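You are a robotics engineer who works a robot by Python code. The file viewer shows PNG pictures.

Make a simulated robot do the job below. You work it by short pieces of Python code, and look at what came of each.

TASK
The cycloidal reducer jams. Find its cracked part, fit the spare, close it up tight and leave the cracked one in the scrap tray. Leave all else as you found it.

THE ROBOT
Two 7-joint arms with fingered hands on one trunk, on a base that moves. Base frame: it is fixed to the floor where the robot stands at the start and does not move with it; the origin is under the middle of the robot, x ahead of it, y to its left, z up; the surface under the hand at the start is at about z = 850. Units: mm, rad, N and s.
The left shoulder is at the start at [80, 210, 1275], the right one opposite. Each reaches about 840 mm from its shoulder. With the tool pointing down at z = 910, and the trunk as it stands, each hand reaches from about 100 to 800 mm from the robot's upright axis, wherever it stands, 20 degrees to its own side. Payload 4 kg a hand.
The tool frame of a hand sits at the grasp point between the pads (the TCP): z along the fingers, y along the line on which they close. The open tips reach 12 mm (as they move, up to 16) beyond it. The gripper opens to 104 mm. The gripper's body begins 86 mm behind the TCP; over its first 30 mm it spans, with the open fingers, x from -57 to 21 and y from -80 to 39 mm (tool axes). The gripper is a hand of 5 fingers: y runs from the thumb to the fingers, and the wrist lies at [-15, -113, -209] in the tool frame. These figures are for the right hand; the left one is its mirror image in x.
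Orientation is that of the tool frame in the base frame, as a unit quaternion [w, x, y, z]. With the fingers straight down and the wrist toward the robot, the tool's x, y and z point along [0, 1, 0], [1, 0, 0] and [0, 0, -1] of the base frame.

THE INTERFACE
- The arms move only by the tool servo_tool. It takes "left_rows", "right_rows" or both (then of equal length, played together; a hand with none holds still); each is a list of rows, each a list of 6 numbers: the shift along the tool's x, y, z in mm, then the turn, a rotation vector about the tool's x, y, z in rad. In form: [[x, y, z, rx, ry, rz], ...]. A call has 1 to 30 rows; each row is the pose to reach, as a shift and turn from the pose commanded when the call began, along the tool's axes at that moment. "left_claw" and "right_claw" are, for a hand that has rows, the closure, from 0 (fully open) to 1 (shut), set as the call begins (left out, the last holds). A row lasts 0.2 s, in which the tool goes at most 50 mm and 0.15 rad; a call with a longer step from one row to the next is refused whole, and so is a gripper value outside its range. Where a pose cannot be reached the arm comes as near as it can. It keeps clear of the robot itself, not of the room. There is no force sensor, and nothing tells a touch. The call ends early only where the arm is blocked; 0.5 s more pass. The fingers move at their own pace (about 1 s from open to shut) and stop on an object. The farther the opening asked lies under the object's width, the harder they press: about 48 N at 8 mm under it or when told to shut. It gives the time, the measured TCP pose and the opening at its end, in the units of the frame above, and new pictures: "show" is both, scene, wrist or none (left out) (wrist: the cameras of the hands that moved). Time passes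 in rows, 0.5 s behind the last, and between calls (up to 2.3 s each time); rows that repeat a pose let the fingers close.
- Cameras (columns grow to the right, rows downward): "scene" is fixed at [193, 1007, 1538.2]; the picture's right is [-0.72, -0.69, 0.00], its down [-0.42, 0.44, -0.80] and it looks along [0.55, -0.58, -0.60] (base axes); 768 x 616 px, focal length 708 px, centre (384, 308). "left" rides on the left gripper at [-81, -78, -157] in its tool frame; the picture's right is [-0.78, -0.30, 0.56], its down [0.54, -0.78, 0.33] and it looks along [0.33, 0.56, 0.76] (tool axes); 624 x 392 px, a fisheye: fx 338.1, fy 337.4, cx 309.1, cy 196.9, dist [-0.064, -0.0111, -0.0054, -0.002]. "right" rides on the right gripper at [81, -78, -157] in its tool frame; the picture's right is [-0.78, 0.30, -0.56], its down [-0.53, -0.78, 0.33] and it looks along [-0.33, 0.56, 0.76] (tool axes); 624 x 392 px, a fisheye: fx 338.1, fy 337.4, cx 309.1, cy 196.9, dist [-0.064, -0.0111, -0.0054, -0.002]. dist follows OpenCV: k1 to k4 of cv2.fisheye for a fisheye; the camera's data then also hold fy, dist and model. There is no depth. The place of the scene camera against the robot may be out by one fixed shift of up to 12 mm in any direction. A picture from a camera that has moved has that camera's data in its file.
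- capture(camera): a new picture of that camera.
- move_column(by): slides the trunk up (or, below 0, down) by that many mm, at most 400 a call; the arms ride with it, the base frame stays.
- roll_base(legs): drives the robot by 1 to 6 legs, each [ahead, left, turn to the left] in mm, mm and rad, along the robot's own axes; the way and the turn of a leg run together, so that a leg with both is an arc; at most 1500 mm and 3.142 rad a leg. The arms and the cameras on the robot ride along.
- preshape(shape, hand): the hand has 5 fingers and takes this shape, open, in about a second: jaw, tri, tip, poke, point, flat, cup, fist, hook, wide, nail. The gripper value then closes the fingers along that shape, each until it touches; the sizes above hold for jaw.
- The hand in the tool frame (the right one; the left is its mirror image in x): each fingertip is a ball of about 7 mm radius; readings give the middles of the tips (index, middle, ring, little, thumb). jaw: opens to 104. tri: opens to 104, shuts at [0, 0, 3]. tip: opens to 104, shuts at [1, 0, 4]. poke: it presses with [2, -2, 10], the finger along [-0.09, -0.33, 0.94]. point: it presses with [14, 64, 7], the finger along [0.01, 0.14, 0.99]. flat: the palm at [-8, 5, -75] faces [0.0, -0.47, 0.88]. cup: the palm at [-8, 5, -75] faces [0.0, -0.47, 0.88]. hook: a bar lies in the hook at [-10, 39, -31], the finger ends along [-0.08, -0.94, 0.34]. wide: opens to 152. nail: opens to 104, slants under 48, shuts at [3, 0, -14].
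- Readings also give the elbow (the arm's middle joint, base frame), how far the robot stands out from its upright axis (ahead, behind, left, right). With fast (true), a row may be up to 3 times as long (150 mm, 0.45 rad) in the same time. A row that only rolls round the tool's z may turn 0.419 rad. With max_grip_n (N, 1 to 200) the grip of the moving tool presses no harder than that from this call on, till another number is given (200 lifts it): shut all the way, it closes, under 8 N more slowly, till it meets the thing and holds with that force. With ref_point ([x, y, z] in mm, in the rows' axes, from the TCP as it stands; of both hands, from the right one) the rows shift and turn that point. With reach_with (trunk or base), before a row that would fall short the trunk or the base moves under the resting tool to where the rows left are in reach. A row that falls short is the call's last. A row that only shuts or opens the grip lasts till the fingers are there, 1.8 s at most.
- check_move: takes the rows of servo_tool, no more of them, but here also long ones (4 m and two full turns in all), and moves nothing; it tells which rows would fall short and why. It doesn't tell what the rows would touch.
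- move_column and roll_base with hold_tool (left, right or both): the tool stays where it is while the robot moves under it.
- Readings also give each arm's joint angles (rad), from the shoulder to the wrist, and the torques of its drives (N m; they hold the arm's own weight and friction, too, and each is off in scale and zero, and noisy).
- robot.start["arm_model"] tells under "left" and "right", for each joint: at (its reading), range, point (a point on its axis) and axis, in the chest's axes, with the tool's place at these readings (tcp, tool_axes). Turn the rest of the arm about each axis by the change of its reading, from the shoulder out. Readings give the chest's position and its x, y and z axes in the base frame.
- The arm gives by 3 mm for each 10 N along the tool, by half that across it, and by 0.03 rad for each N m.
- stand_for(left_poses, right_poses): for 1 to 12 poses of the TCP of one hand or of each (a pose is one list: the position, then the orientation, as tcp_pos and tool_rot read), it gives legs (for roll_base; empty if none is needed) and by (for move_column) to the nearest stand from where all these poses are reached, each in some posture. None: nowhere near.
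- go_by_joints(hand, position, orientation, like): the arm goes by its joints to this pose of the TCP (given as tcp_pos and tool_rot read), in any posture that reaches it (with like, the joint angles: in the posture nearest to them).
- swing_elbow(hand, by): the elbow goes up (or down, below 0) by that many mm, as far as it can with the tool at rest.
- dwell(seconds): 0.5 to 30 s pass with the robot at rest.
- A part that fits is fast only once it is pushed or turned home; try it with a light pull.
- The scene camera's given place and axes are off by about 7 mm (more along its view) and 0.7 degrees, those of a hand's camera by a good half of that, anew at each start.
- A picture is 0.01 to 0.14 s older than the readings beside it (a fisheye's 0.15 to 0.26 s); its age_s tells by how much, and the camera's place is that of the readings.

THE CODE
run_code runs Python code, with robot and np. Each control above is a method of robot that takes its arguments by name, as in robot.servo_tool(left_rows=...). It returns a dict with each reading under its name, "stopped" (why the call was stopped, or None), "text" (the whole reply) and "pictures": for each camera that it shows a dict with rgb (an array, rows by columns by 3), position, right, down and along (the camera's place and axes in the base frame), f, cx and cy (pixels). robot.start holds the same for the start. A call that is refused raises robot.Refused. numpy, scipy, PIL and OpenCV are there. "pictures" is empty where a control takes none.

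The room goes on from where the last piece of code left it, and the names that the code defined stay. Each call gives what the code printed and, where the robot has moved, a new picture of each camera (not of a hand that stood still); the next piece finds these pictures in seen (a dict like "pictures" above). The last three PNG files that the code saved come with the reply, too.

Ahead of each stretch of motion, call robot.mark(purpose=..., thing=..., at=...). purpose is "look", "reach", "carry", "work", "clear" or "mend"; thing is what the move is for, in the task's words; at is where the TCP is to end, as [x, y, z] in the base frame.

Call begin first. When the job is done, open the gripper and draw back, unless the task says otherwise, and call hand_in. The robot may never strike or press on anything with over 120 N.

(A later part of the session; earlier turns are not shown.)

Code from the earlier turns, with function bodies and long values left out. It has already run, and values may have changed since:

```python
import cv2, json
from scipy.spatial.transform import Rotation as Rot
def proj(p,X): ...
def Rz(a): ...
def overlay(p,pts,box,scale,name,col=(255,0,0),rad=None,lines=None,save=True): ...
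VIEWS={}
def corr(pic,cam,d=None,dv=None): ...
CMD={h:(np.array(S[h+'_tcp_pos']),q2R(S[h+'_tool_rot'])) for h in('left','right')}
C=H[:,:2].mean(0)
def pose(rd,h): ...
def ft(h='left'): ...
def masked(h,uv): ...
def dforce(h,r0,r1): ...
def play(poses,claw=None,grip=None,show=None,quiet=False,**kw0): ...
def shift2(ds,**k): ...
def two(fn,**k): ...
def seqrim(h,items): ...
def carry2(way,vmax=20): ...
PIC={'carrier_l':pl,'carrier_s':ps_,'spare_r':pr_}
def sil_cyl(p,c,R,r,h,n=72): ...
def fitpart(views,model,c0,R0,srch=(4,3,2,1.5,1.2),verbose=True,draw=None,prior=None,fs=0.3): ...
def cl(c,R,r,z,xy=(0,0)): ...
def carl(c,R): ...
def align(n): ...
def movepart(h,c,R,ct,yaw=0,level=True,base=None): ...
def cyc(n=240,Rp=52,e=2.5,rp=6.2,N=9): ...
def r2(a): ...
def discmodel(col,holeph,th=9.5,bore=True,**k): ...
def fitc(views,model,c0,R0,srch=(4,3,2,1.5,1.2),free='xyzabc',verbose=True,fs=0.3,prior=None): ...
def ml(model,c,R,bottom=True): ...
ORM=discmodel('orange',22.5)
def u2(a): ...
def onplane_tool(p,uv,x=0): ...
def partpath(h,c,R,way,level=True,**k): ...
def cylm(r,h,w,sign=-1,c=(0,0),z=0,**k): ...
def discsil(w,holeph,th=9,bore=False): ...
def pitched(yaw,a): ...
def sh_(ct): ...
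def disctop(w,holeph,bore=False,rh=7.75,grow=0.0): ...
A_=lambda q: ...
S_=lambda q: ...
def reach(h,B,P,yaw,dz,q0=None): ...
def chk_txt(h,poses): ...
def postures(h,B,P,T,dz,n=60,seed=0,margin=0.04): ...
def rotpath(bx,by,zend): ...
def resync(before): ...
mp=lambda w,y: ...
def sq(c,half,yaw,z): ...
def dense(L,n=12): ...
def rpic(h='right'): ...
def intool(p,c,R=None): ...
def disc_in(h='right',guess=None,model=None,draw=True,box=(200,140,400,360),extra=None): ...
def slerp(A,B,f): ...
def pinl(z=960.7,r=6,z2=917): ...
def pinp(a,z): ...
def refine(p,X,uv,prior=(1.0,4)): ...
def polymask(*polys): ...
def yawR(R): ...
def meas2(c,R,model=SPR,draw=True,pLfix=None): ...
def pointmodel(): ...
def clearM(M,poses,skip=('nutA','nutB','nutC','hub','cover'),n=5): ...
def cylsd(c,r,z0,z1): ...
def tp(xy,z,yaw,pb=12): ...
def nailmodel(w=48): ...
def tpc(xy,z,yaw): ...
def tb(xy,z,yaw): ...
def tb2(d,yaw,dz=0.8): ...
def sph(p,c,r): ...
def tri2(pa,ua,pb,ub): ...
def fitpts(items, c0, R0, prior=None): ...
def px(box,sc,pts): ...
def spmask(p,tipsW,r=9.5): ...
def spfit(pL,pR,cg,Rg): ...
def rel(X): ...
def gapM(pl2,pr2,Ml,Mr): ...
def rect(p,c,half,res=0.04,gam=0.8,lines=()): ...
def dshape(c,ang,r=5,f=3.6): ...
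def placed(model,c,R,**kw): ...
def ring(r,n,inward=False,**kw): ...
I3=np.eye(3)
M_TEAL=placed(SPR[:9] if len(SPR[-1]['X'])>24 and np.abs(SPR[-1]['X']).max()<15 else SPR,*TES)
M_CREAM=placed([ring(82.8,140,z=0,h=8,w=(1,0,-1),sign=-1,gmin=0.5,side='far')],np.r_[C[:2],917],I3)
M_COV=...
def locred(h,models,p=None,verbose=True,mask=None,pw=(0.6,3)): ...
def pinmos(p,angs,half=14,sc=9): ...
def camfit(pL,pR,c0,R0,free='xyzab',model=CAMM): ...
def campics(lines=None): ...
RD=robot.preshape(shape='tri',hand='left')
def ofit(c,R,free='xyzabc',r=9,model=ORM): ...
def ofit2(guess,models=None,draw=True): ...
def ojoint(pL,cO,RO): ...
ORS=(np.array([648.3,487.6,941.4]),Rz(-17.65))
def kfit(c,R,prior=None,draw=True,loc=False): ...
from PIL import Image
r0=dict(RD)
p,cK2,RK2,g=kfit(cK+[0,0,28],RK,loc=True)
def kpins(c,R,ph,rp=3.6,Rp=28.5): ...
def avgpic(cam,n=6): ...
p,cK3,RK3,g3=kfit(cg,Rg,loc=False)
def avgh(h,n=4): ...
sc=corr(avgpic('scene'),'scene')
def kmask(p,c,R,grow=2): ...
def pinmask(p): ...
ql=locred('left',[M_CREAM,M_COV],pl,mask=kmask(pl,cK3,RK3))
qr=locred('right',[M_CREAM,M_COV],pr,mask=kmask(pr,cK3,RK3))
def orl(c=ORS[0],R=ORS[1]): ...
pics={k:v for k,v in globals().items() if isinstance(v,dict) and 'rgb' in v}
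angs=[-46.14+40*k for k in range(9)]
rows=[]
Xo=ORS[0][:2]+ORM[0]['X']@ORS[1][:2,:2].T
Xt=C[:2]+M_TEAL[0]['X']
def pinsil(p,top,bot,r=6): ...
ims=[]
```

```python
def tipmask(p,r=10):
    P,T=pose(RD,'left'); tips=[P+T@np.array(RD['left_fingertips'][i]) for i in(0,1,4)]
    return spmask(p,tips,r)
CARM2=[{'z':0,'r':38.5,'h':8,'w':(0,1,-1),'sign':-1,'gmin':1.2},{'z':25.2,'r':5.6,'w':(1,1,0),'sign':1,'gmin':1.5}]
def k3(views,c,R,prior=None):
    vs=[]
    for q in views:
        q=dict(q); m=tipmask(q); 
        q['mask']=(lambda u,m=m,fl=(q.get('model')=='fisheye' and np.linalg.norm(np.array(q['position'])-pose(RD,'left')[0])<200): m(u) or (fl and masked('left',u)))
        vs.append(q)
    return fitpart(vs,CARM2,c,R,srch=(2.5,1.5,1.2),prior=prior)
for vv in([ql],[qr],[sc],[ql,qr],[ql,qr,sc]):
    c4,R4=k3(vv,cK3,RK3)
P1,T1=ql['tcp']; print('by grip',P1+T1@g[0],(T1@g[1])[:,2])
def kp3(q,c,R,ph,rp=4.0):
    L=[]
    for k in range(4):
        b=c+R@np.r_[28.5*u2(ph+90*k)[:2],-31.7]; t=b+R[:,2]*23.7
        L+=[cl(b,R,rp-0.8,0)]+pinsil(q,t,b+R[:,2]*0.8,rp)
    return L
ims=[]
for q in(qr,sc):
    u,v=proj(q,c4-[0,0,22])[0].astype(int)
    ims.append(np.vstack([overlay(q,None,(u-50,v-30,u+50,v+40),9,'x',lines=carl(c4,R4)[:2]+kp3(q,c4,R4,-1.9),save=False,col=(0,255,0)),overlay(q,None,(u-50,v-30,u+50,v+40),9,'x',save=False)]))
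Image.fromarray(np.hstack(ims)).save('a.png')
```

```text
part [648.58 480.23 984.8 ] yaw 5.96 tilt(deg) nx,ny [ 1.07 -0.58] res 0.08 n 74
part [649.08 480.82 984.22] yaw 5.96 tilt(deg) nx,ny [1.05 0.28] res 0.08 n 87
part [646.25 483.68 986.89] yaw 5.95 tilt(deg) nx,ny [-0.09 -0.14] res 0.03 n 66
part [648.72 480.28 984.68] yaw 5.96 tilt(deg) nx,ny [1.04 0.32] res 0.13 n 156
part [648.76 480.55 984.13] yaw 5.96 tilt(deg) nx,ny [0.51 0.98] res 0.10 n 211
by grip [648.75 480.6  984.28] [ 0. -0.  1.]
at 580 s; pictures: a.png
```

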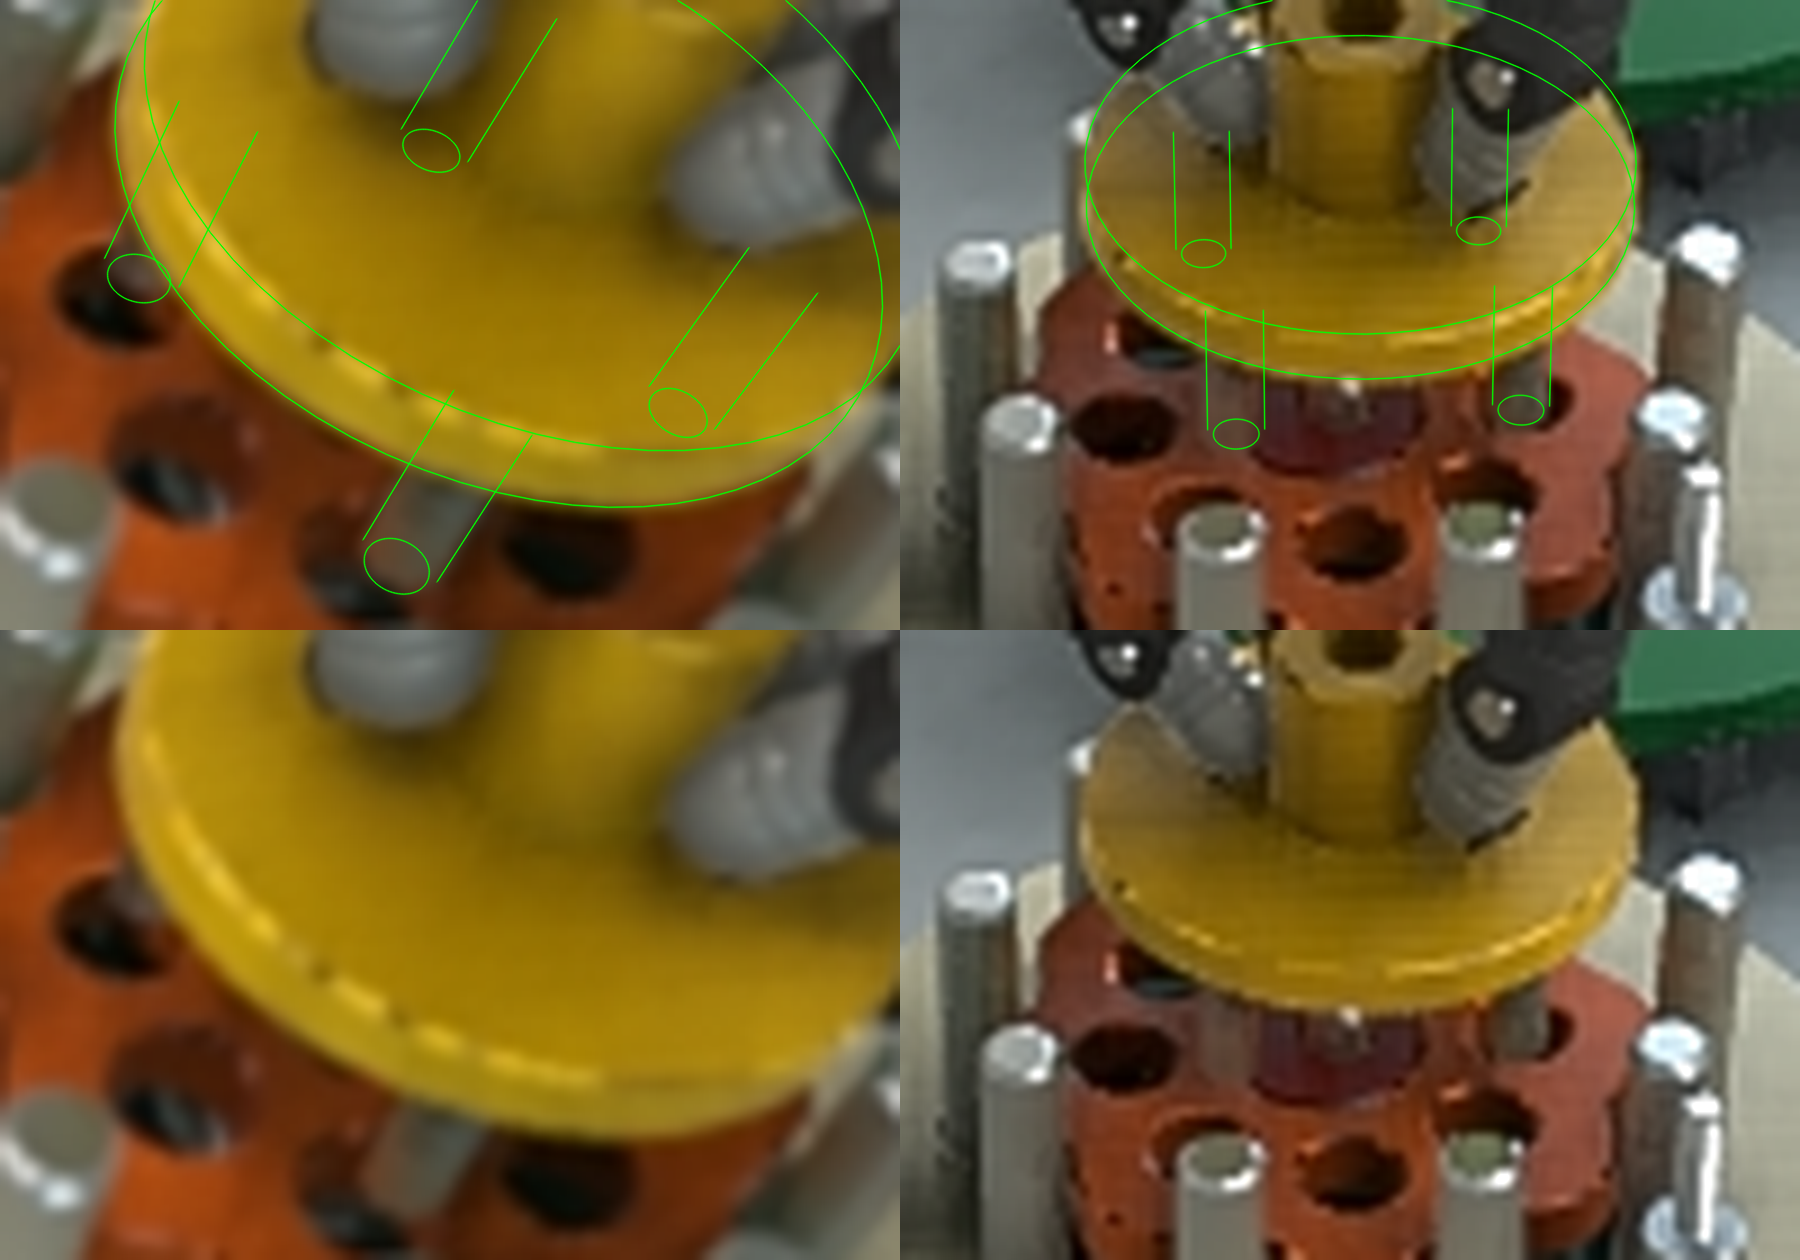

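```python
def klook(c,R,draw=True,ph=-1.9):
    global ql,qr,sc
    pl=avgh('left',3); pr=avgh('right',3); sc=corr(avgpic('scene',3),'scene')
    P1,T1=pl['tcp']; cg=P1+T1@GKK[0]; Rg=T1@GKK[1]
    if c is None: c,R=cg,Rg
    ql=locred('left',[M_CREAM,M_COV],pl,mask=kmask(pl,c,R)); qr=locred('right',[M_CREAM,M_COV],pr,mask=kmask(pr,c,R))
    c,R=k3([ql,qr],c,R)
    gi=intool(ql,c,R); print('by grip',(ql['tcp'][0]+ql['tcp'][1]@GKK[0]).round(2),'in tool',gi[0].round(2),gi[1][:,2].round(3),'pin-plane centre off',(c-R[:,2]*31.7-np.r_[C[:2],0]).round(2),'F',dforce('left',r0,RD).round(1))
    if draw:
        ims=[]
        for q in(ql,qr,sc):
            u,v=proj(q,c-[0,0,12])[0].astype(int); hw=70 if q is not sc else 56; v=max(v,hw); s=600/(2*hw)
            L=carl(c,R)[:2]+carl(c,R)[3:4]+(kp3(q,c,R,ph) if q is not ql else [])
            ims.append(np.vstack([cv2.resize(overlay(q,None,(u-hw,v-hw,u+hw,v+hw),s,'x',lines=l,save=False,col=(0,255,0)),(600,600)) for l in(L,None)]))
        Image.fromarray(np.hstack(ims)).save('a.png')
    return c,R
c4,R4=k3([ql,qr],cK3,RK3); GKK=intool(ql,c4,R4)
P,T=CMD['left']; Tn=Rz(0.5)@Rot.from_rotvec([0,-0.008,0]).as_matrix()@T
d=np.array([-0.3,3.3,-8.5])
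r=play({'left':[(P+d*f,slerp(T,Tn,f)) for f in(0.4,0.8,1,1)]})
r0=dict(RD)
c5,R5=klook(None,None)
```

```text
part [648.72 480.28 984.68] yaw 5.96 tilt(deg) nx,ny [1.04 0.32] res 0.13 n 156
t581.0 left tcp[646.7 485.1 988.4] yaw6.6 err[-0.53 -2.08  3.72] rot(mrad)[ 1.  4. -6.] w18.5 elbow[ 309.  308. 1090.] stopped:None
left shift at axis [-0.04 -1.03  0.2 ] rot [2.5 0.3 4. ] n [139] tcp [646.68 483.92 988.6 ]
right shift at axis [0.03 0.1  1.06] rot [5.2 1.  1.1] n [95] tcp [ 703.99  317.39 1000.83]
part [647.42 484.95 976.91] yaw 6.18 tilt(deg) nx,ny [ 0.32 -0.79] res 0.08 n 148
by grip [647.55 485.04 976.55] in tool [ 0.86  0.71 11.71] [-0.01  0.02 -1.  ] pin-plane centre off [ -0.97   0.97 945.21] F [0. 0. 0.]
at 581 s; pictures: scene, left, a.png
```

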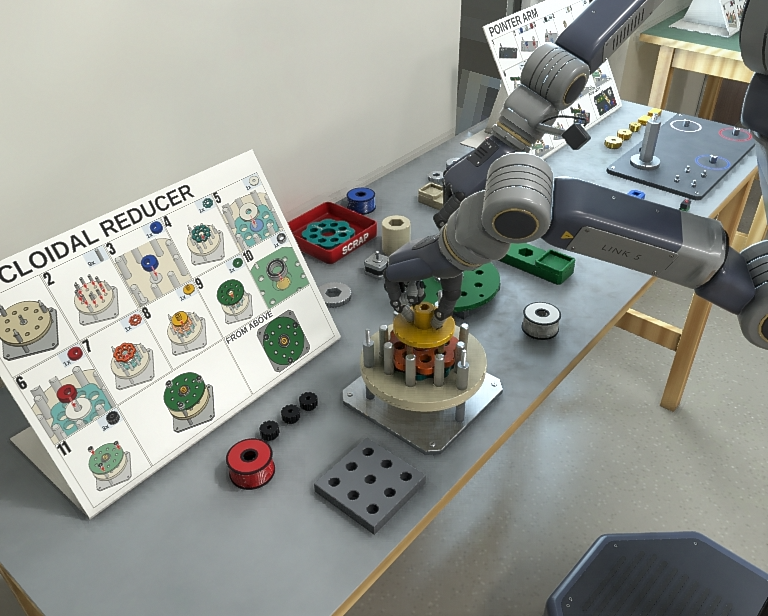

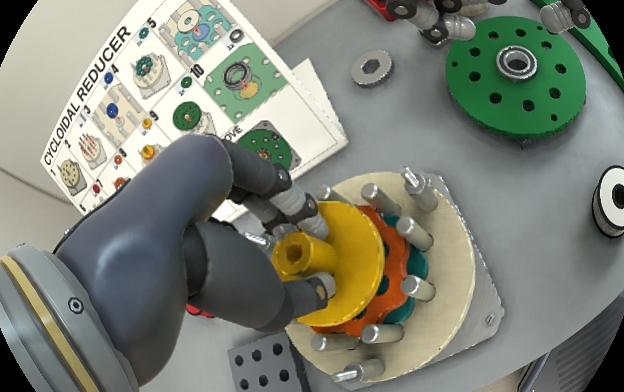

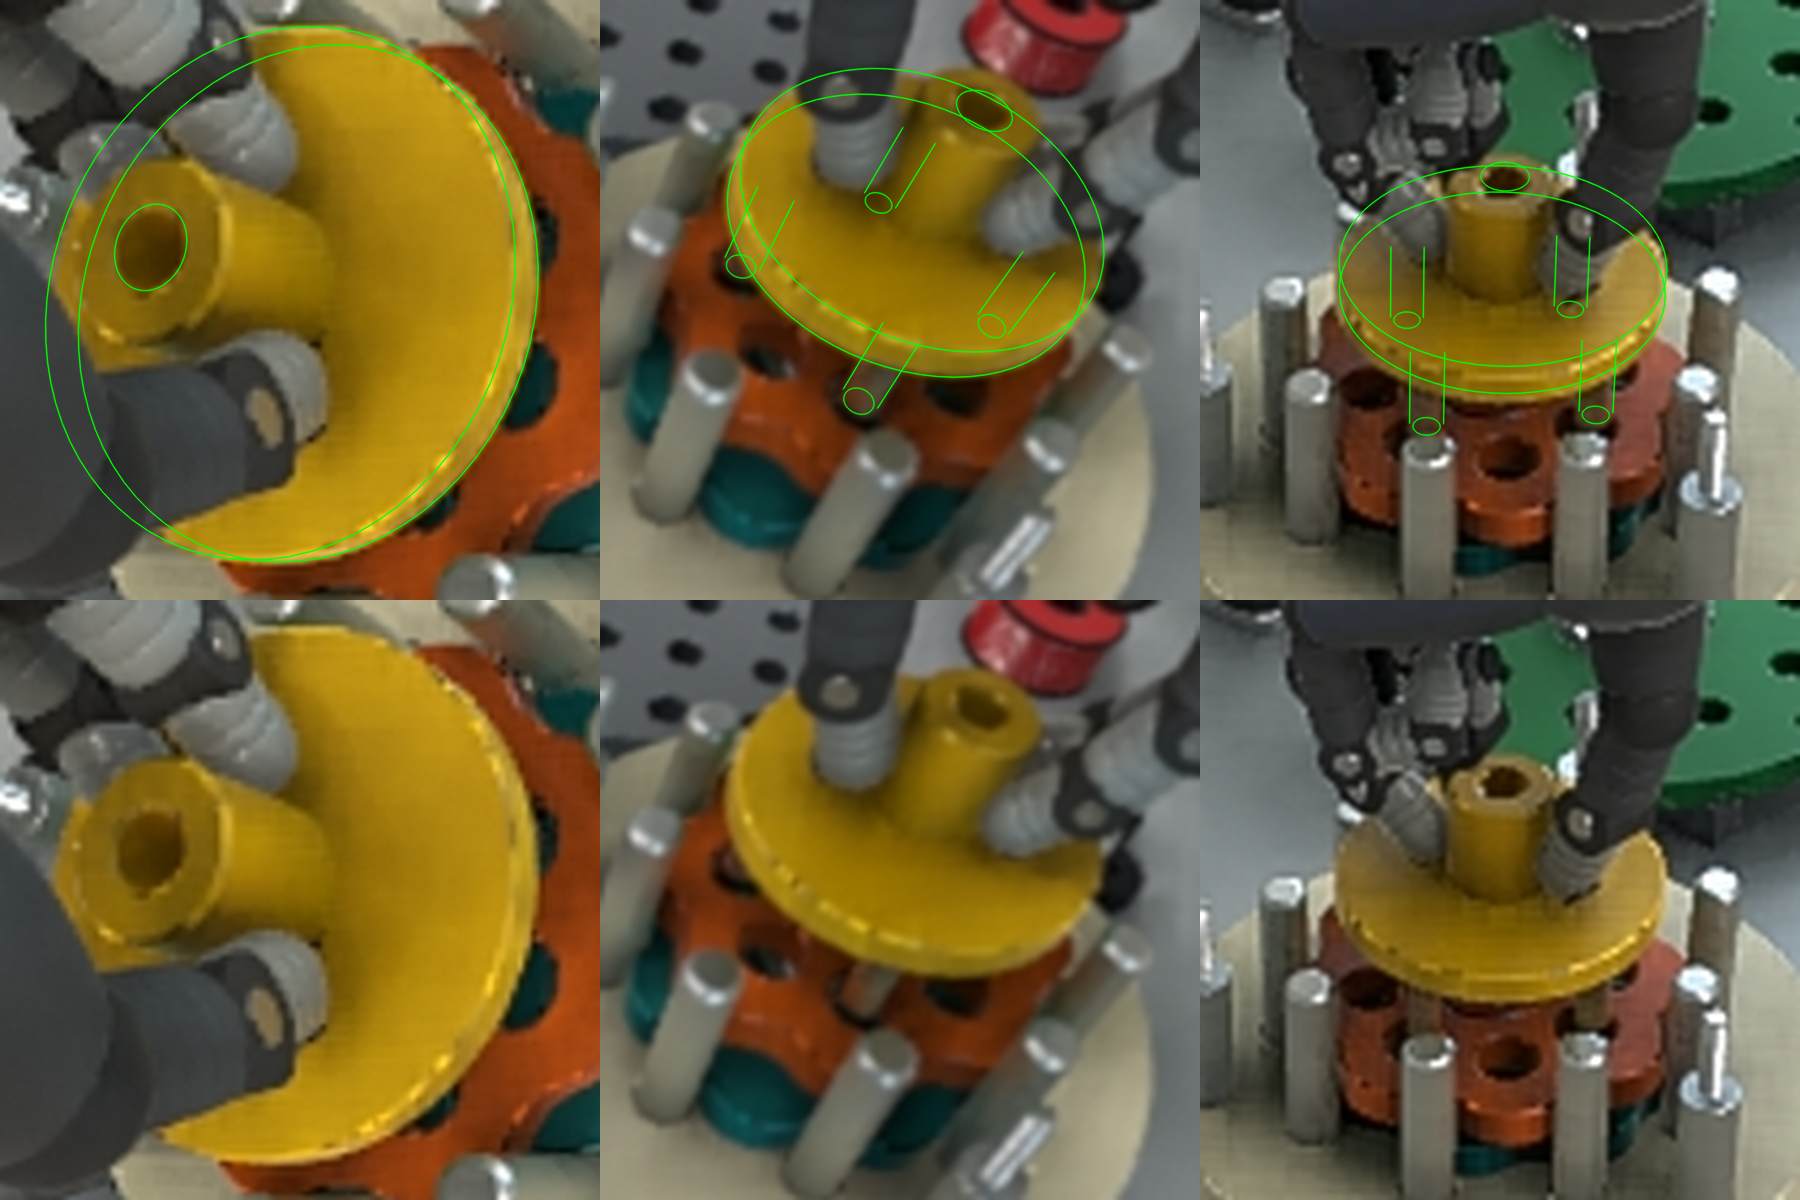

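```python
P,T=CMD['left']
d=np.array([0.7,-0.3,-16.5])
r=play({'left':[(P+d*f,T) for f in(0.15,0.35,0.6,0.85,1,1)]})
ft('left')
c5,R5=klook(None,None)
```

```text
t582.3 left tcp[648.1 485.7 970.8] yaw7.1 err[ 0.17 -1.18  2.62] rot(mrad)[-0.  5.  2.] w19.7 elbow[ 310.  296. 1092.] stopped:None
[[-9.0, 15.3, 4.3], [9.1, 17.1, 2.6], [25.0, -4.8, -63.9], [35.9, -6.1, -69.6], [-0.4, -19.1, 2.9]] q [1.412, -0.237, -0.778, 1.976, 0.183, -1.241, -0.586] tau [-0.36, 0.92, -0.5, 6.85, 0.66, 0.81, 0.02]
left shift at axis [-0.91 -0.86  2.65] rot [3.9 1.4 4.4] n [148] tcp [647.24 484.68 973.46]
right shift at axis [0.05 0.17 0.97] rot [5.  0.4 0.6] n [96] tcp [ 703.89  317.46 1000.82]
part [647.7  485.74 961.57] yaw 6.66 tilt(deg) nx,ny [ 0.51 -1.41] res 0.12 n 149
by grip [648.08 485.8  961.4 ] in tool [ 0.92  0.46 11.91] [-0.02  0.02 -1.  ] pin-plane centre off [ -0.81   2.1  929.88] F [ 0.2  0.  -0.5]
at 582 s; pictures: scene, left, a.png
```

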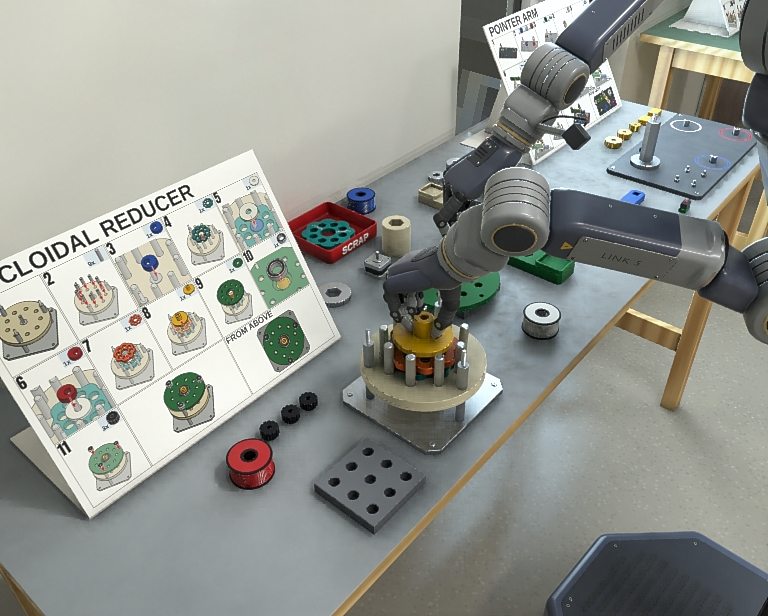

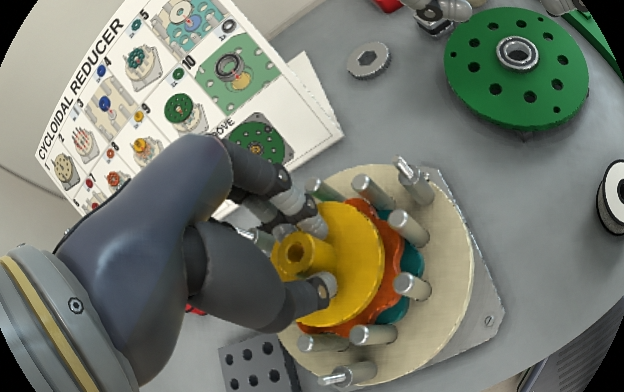

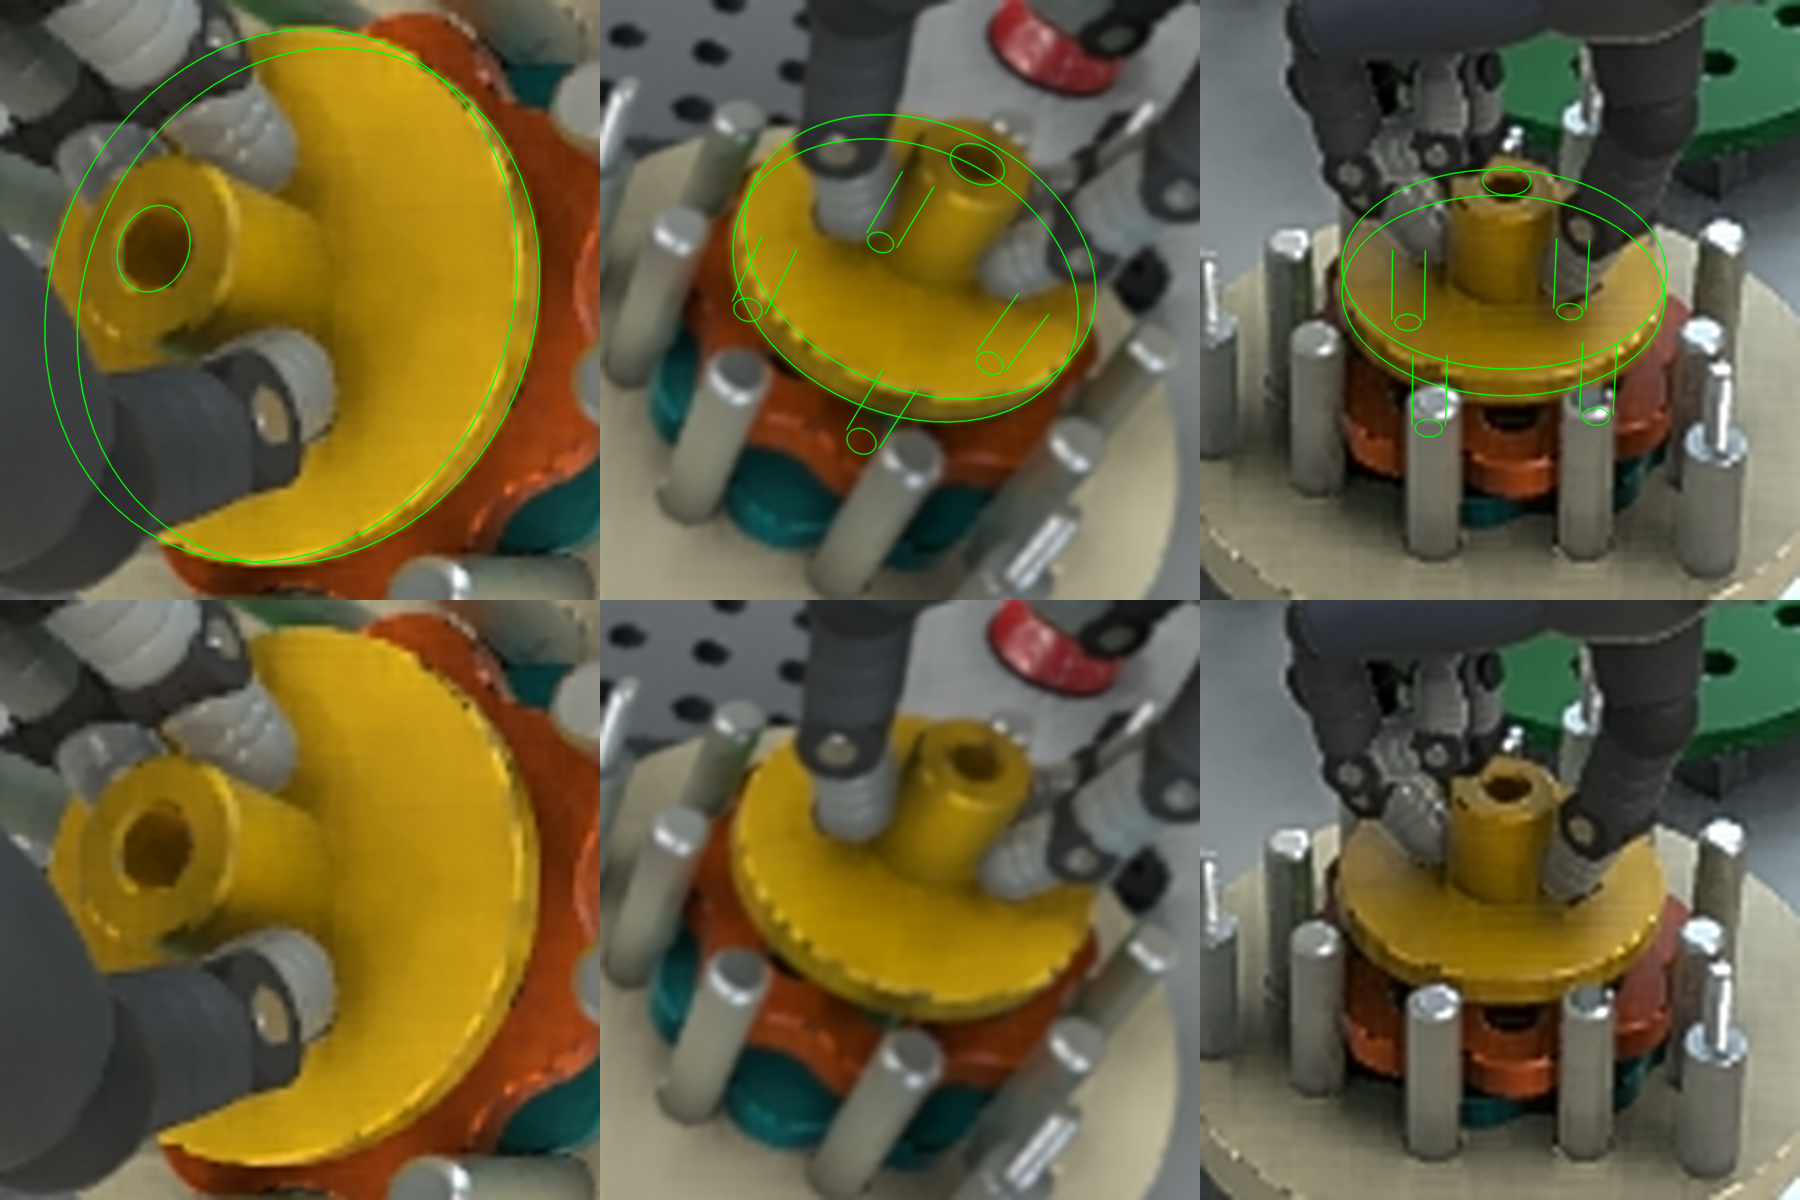

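```python
P,T=CMD['left']; Tn=Rot.from_rotvec([-0.014,-0.004,0]).as_matrix()@T
rows=[(P+[0.25,-0.6,-0.5],slerp(T,Tn,0.5)),(P+[0.4,-1.1,-1.0],Tn),(P+[0.4,-1.2,-2.5],Tn),(P+[0.4,-1.2,-4.5],Tn),(P+[0.4,-1.1,-6.5],Tn),(P+[0.4,-1.1,-6.5],Tn)]
r=play({'left':rows})
ft('left')
c5,R5=klook(None,None)
```

```text
t583.6 left tcp[648.6 483.4 964.6] yaw7.1 err[ 0.27 -2.38  2.92] rot(mrad)[7. 4. 2.] w19.6 elbow[ 311.  294. 1092.] stopped:None
[[-9.1, 13.5, 3.8], [9.8, 16.1, 2.7], [25.0, -4.8, -63.9], [35.9, -6.1, -69.6], [-1.5, -16.0, 1.6]] q [1.41, -0.251, -0.766, 1.96, 0.194, -1.218, -0.604] tau [-0.13, 2.18, -0.78, 6.78, 0.83, 0.76, 0.11]
left shift at axis [-0.99 -1.02  2.14] rot [4.8 1.6 3.7] n [145] tcp [647.67 482.21 966.73]
right shift at axis [0.07 0.27 0.82] rot [4.5 1.3 0.9] n [98] tcp [ 704.01  317.51 1000.8 ]
part [648.47 483.55 953.81] yaw 6.64 tilt(deg) nx,ny [1.85 0.74] res 0.10 n 139
by grip [648.56 483.27 954.67] in tool [ 1.22  0.78 12.94] [ 0.01  0.05 -1.  ] pin-plane centre off [ -0.77  -1.29 922.13] F [ 0.4 -0.3  0. ]
at 584 s; pictures: scene, left, a.png
```

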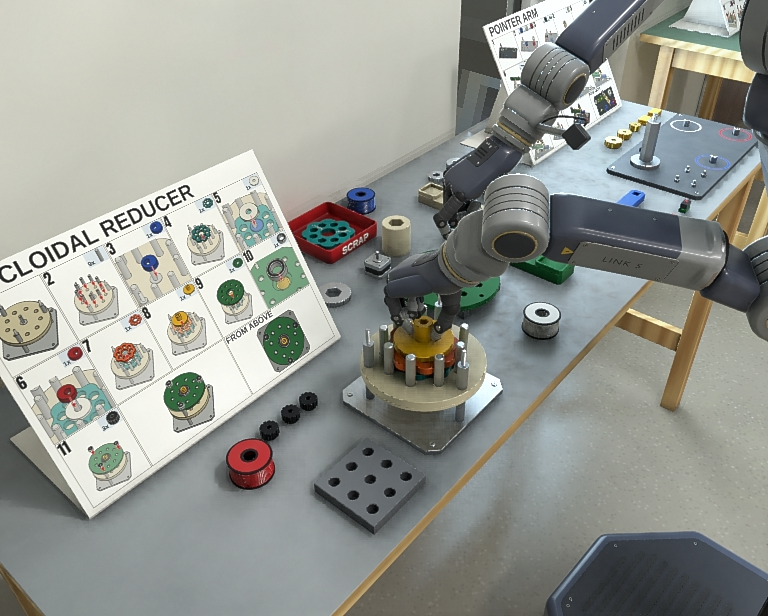

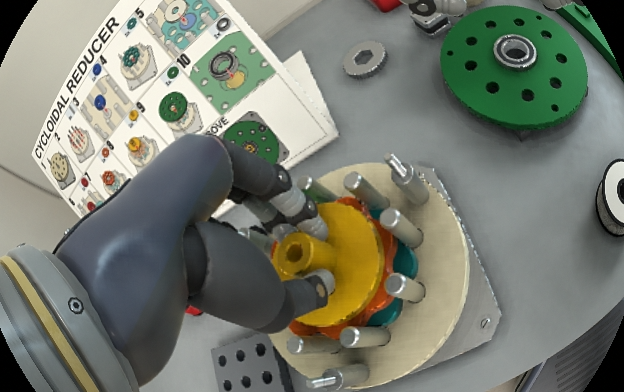

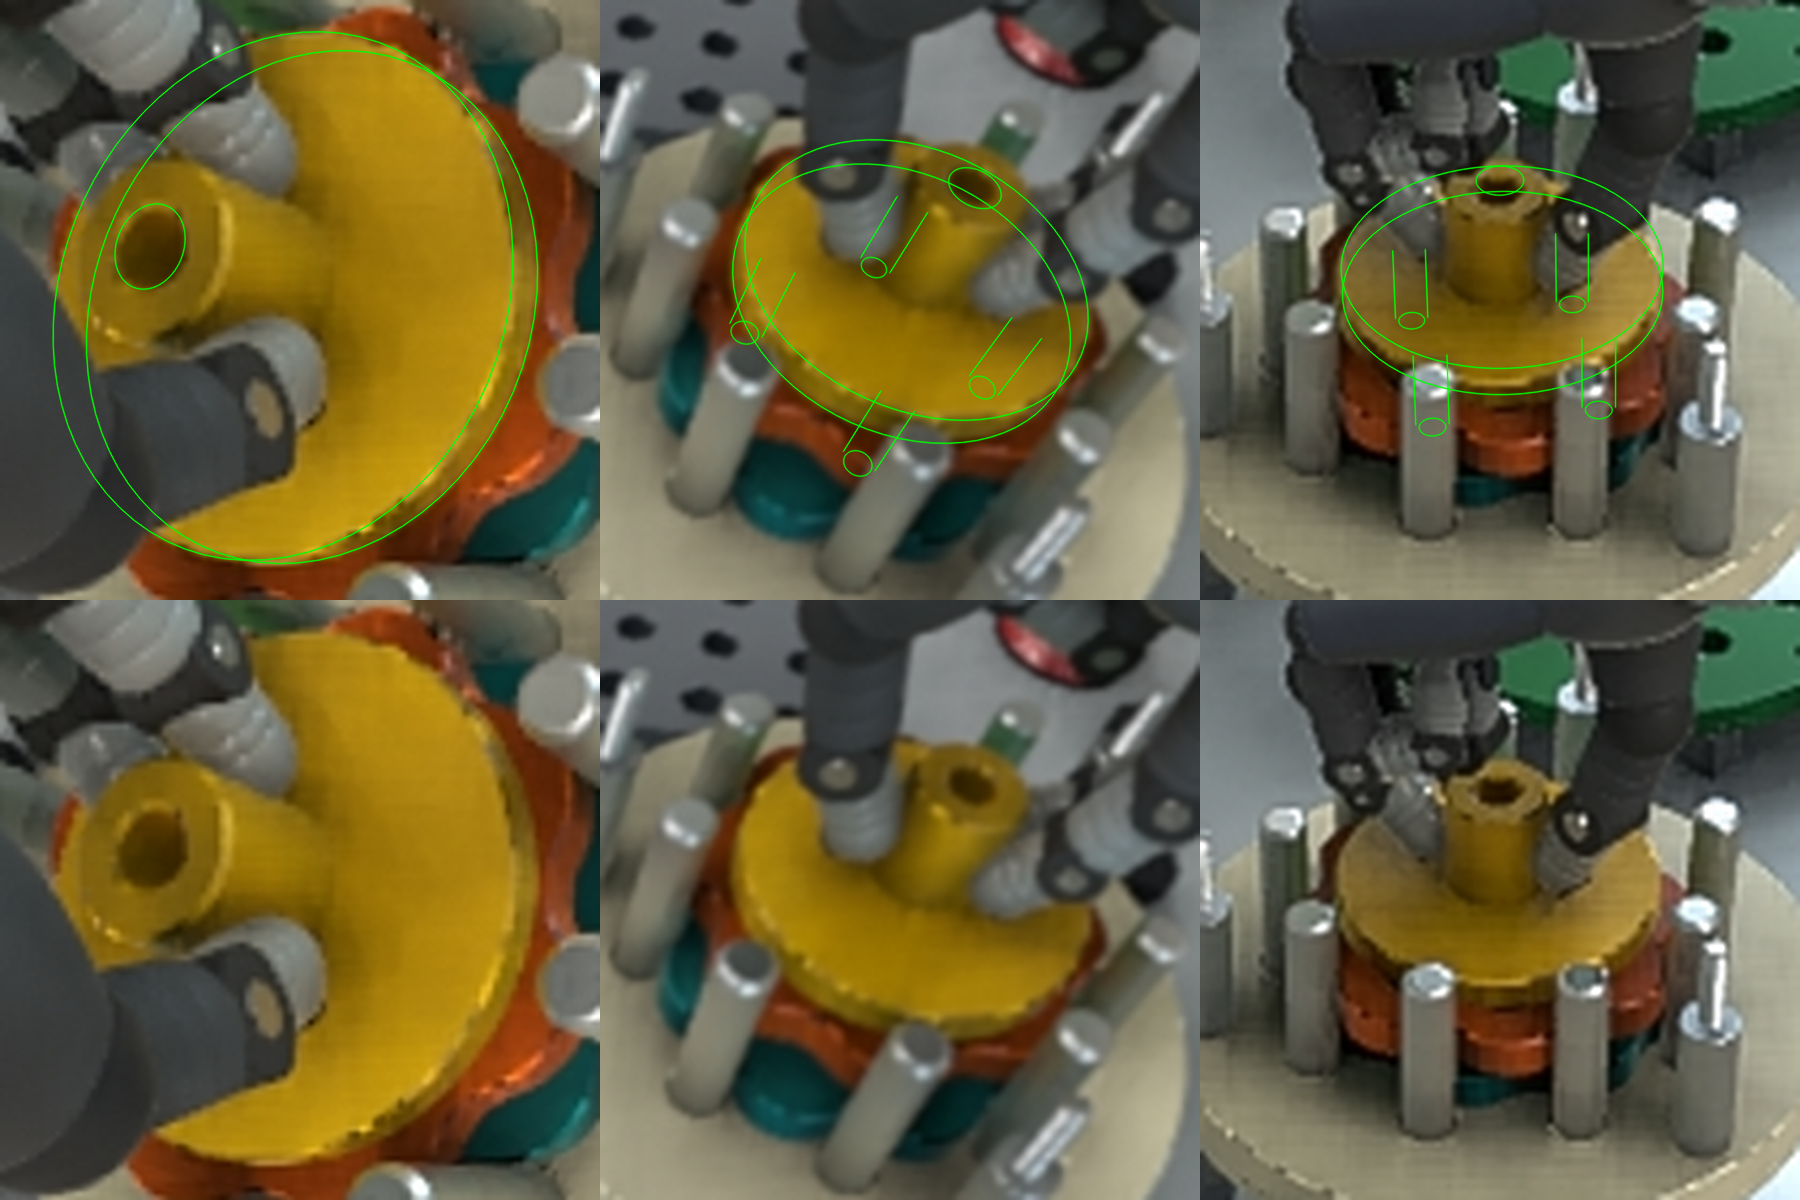

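```python
P,T=CMD['left']
rows=[(P+[0,0.3,-1.5],T),(P+[0,0.5,-3],T),(P+[0,0.5,-4.5],T),(P+[0,0.5,-4.5],T)]
r=play({'left':rows})
ft('left')
c5,R5=klook(None,None)
sv=PIC['carrier_s']; print(type(sv))
```

```text
t584.5 left tcp[646.5 483.8 961.8] yaw7.3 err[-1.83 -2.48  4.62] rot(mrad)[7. 1. 5.] w18.5 elbow[ 308.  291. 1093.] stopped:None
[[-8.6, 12.8, 3.1], [9.8, 16.1, 2.7], [25.0, -4.8, -63.9], [35.9, -6.1, -69.6], [0.5, -13.2, 2.3]] q [1.41, -0.257, -0.756, 1.951, 0.199, -1.204, -0.616] tau [-0.04, 0.79, -0.21, 5.48, 0.18, 0.37, -0.02]
left shift at axis [ 0.96 -0.73  1.53] rot [3.8 3.9 2. ] n [145] tcp [647.59 482.95 963.34]
right shift at axis [ 0.33 -1.09  1.14] rot [1.5 1.4 3. ] n [97] tcp [ 703.92  317.07 1000.82]
part [649.03 484.76 951.11] yaw 6.81 tilt(deg) nx,ny [ 1.13 -0.1 ] res 0.12 n 118
by grip [648.48 483.99 951.27] in tool [ 1.62  1.48 12.25] [-0.01  0.03 -1.  ] pin-plane centre off [  0.18   0.39 919.42] F [-0.8  0.3 -3.9]
<class 'dict'>
at 585 s; pictures: scene, left, a.png
```

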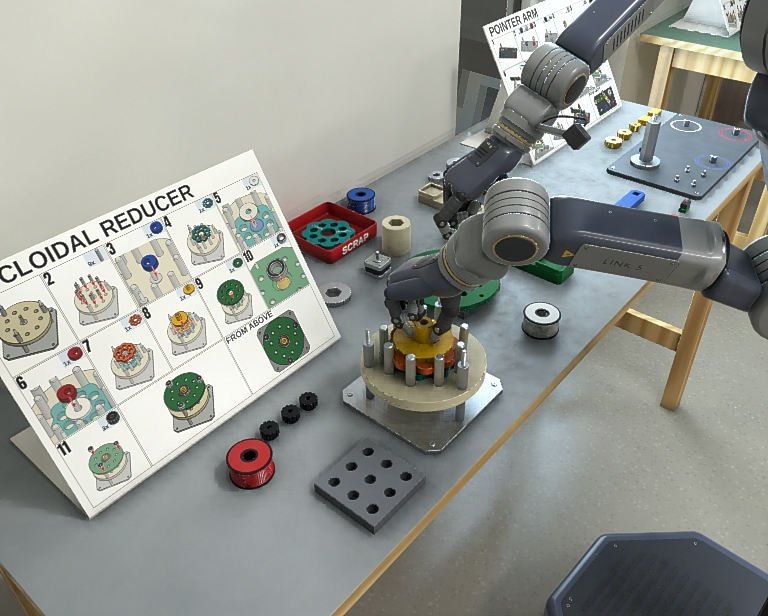

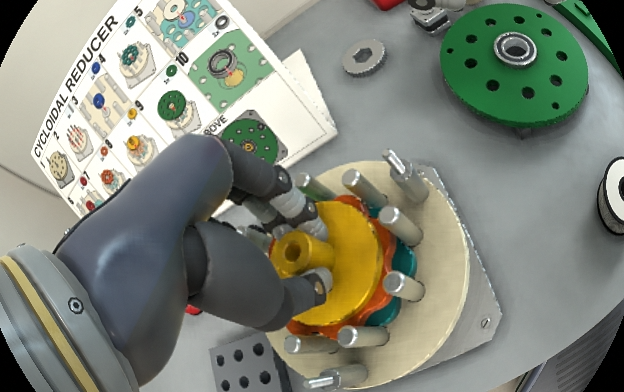

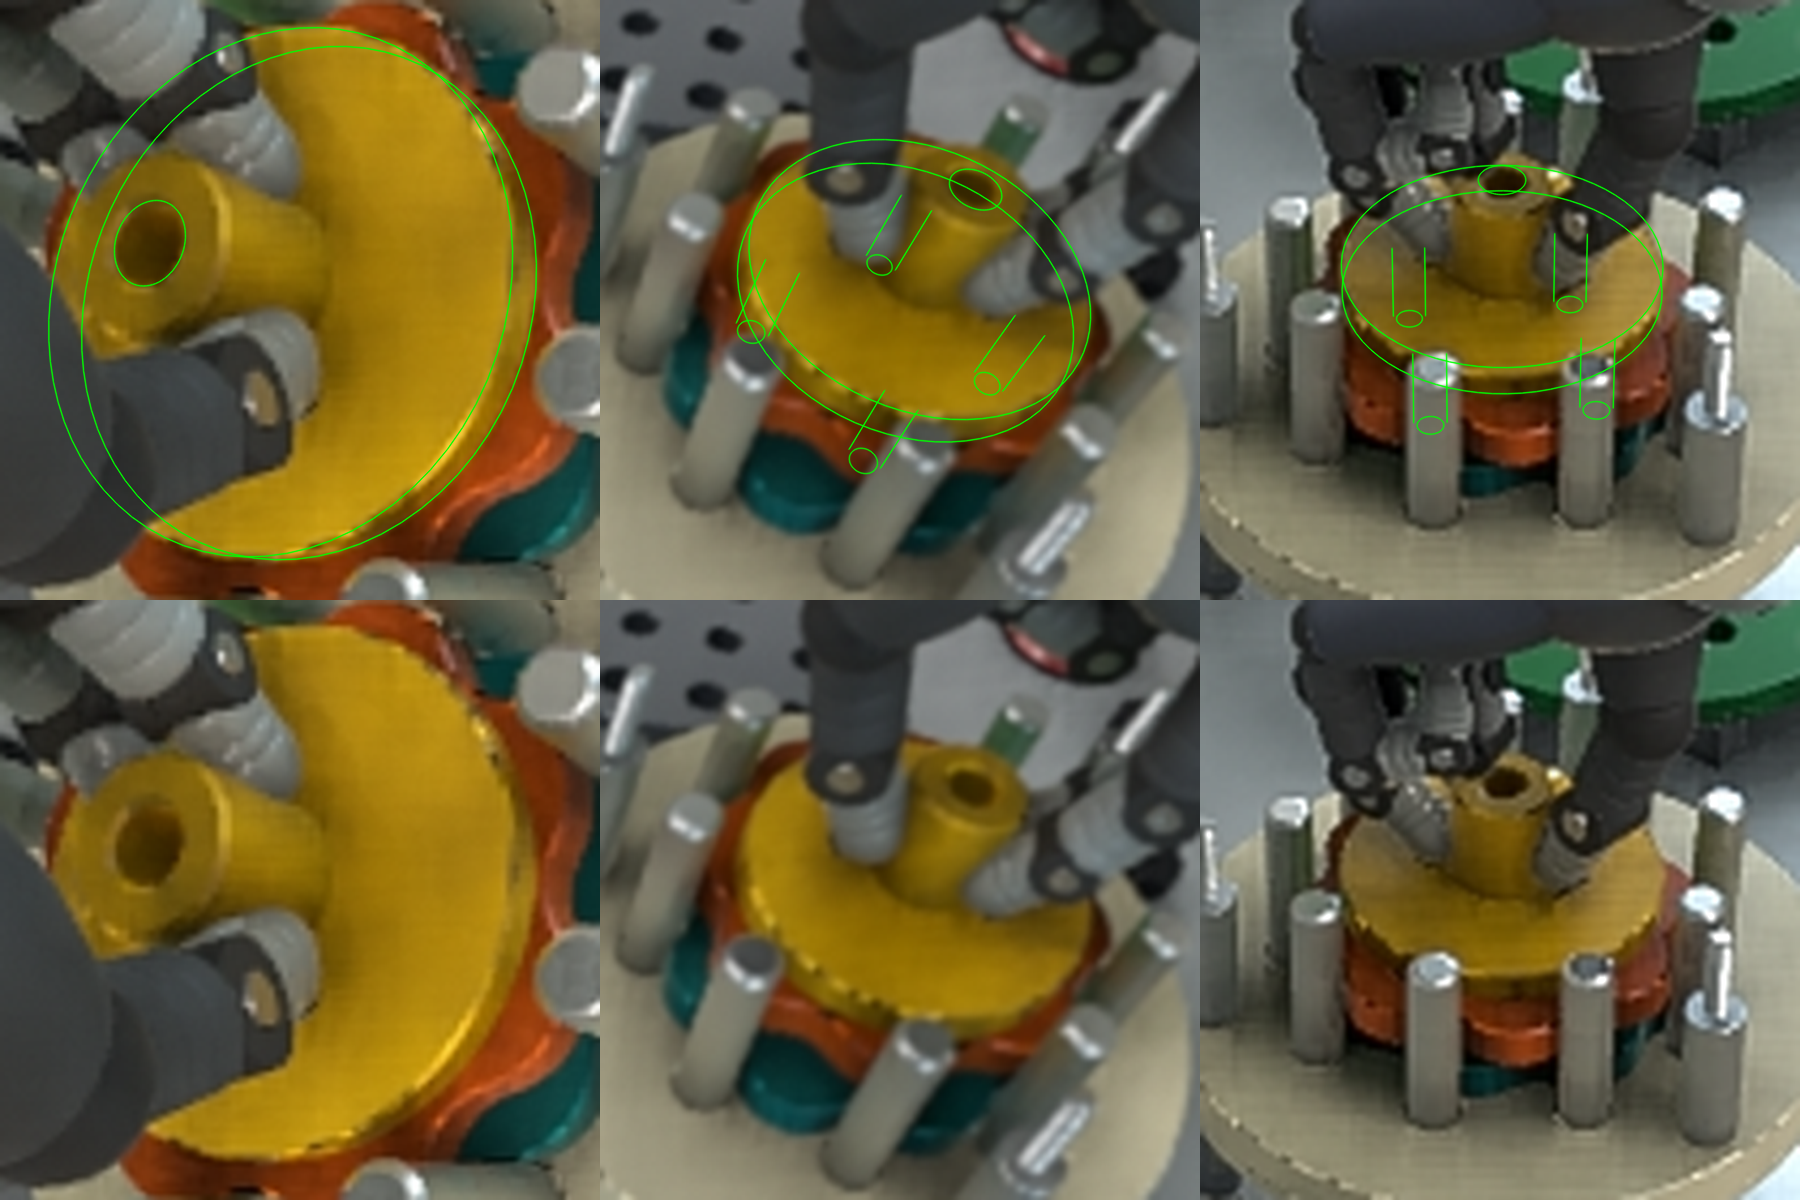

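```python
def cmp_scene(old,new,c,hw=56,s=7,name='a.png'):
    u,v=proj(new,c)[0].astype(int); box=(u-hw,v-hw,u+hw,v+hw)
    a=overlay(old,None,box,s,'x',save=False); b=overlay(new,None,box,s,'x',save=False)
    d=np.clip(128+1.5*(a.astype(float)-b),0,255).astype(np.uint8)
    Image.fromarray(np.hstack([a,b,d])).save(name)
old=PIC['carrier_s']; print(np.round(old['position']))
old=dict(sc,rgb=old['rgb'])
cmp_scene(old,sc,np.r_[C[:2],950],s=5.5)
pri=lambda c,R: np.r_[(c[:2]-C[:2])*3,R[:2,2]*200]
for q in(old,sc): k3([q],np.r_[C[:2],950],I3,prior=pri)
```

```text
[ 190. 1015. 1535.]
part [648.23 484.43 949.76] yaw 0.00 tilt(deg) nx,ny [ 0.01 -0.01] res 0.04 n 60
part [648.97 484.43 950.11] yaw 0.00 tilt(deg) nx,ny [-0.   -0.01] res 0.02 n 30
at 585 s; pictures: a.png
```

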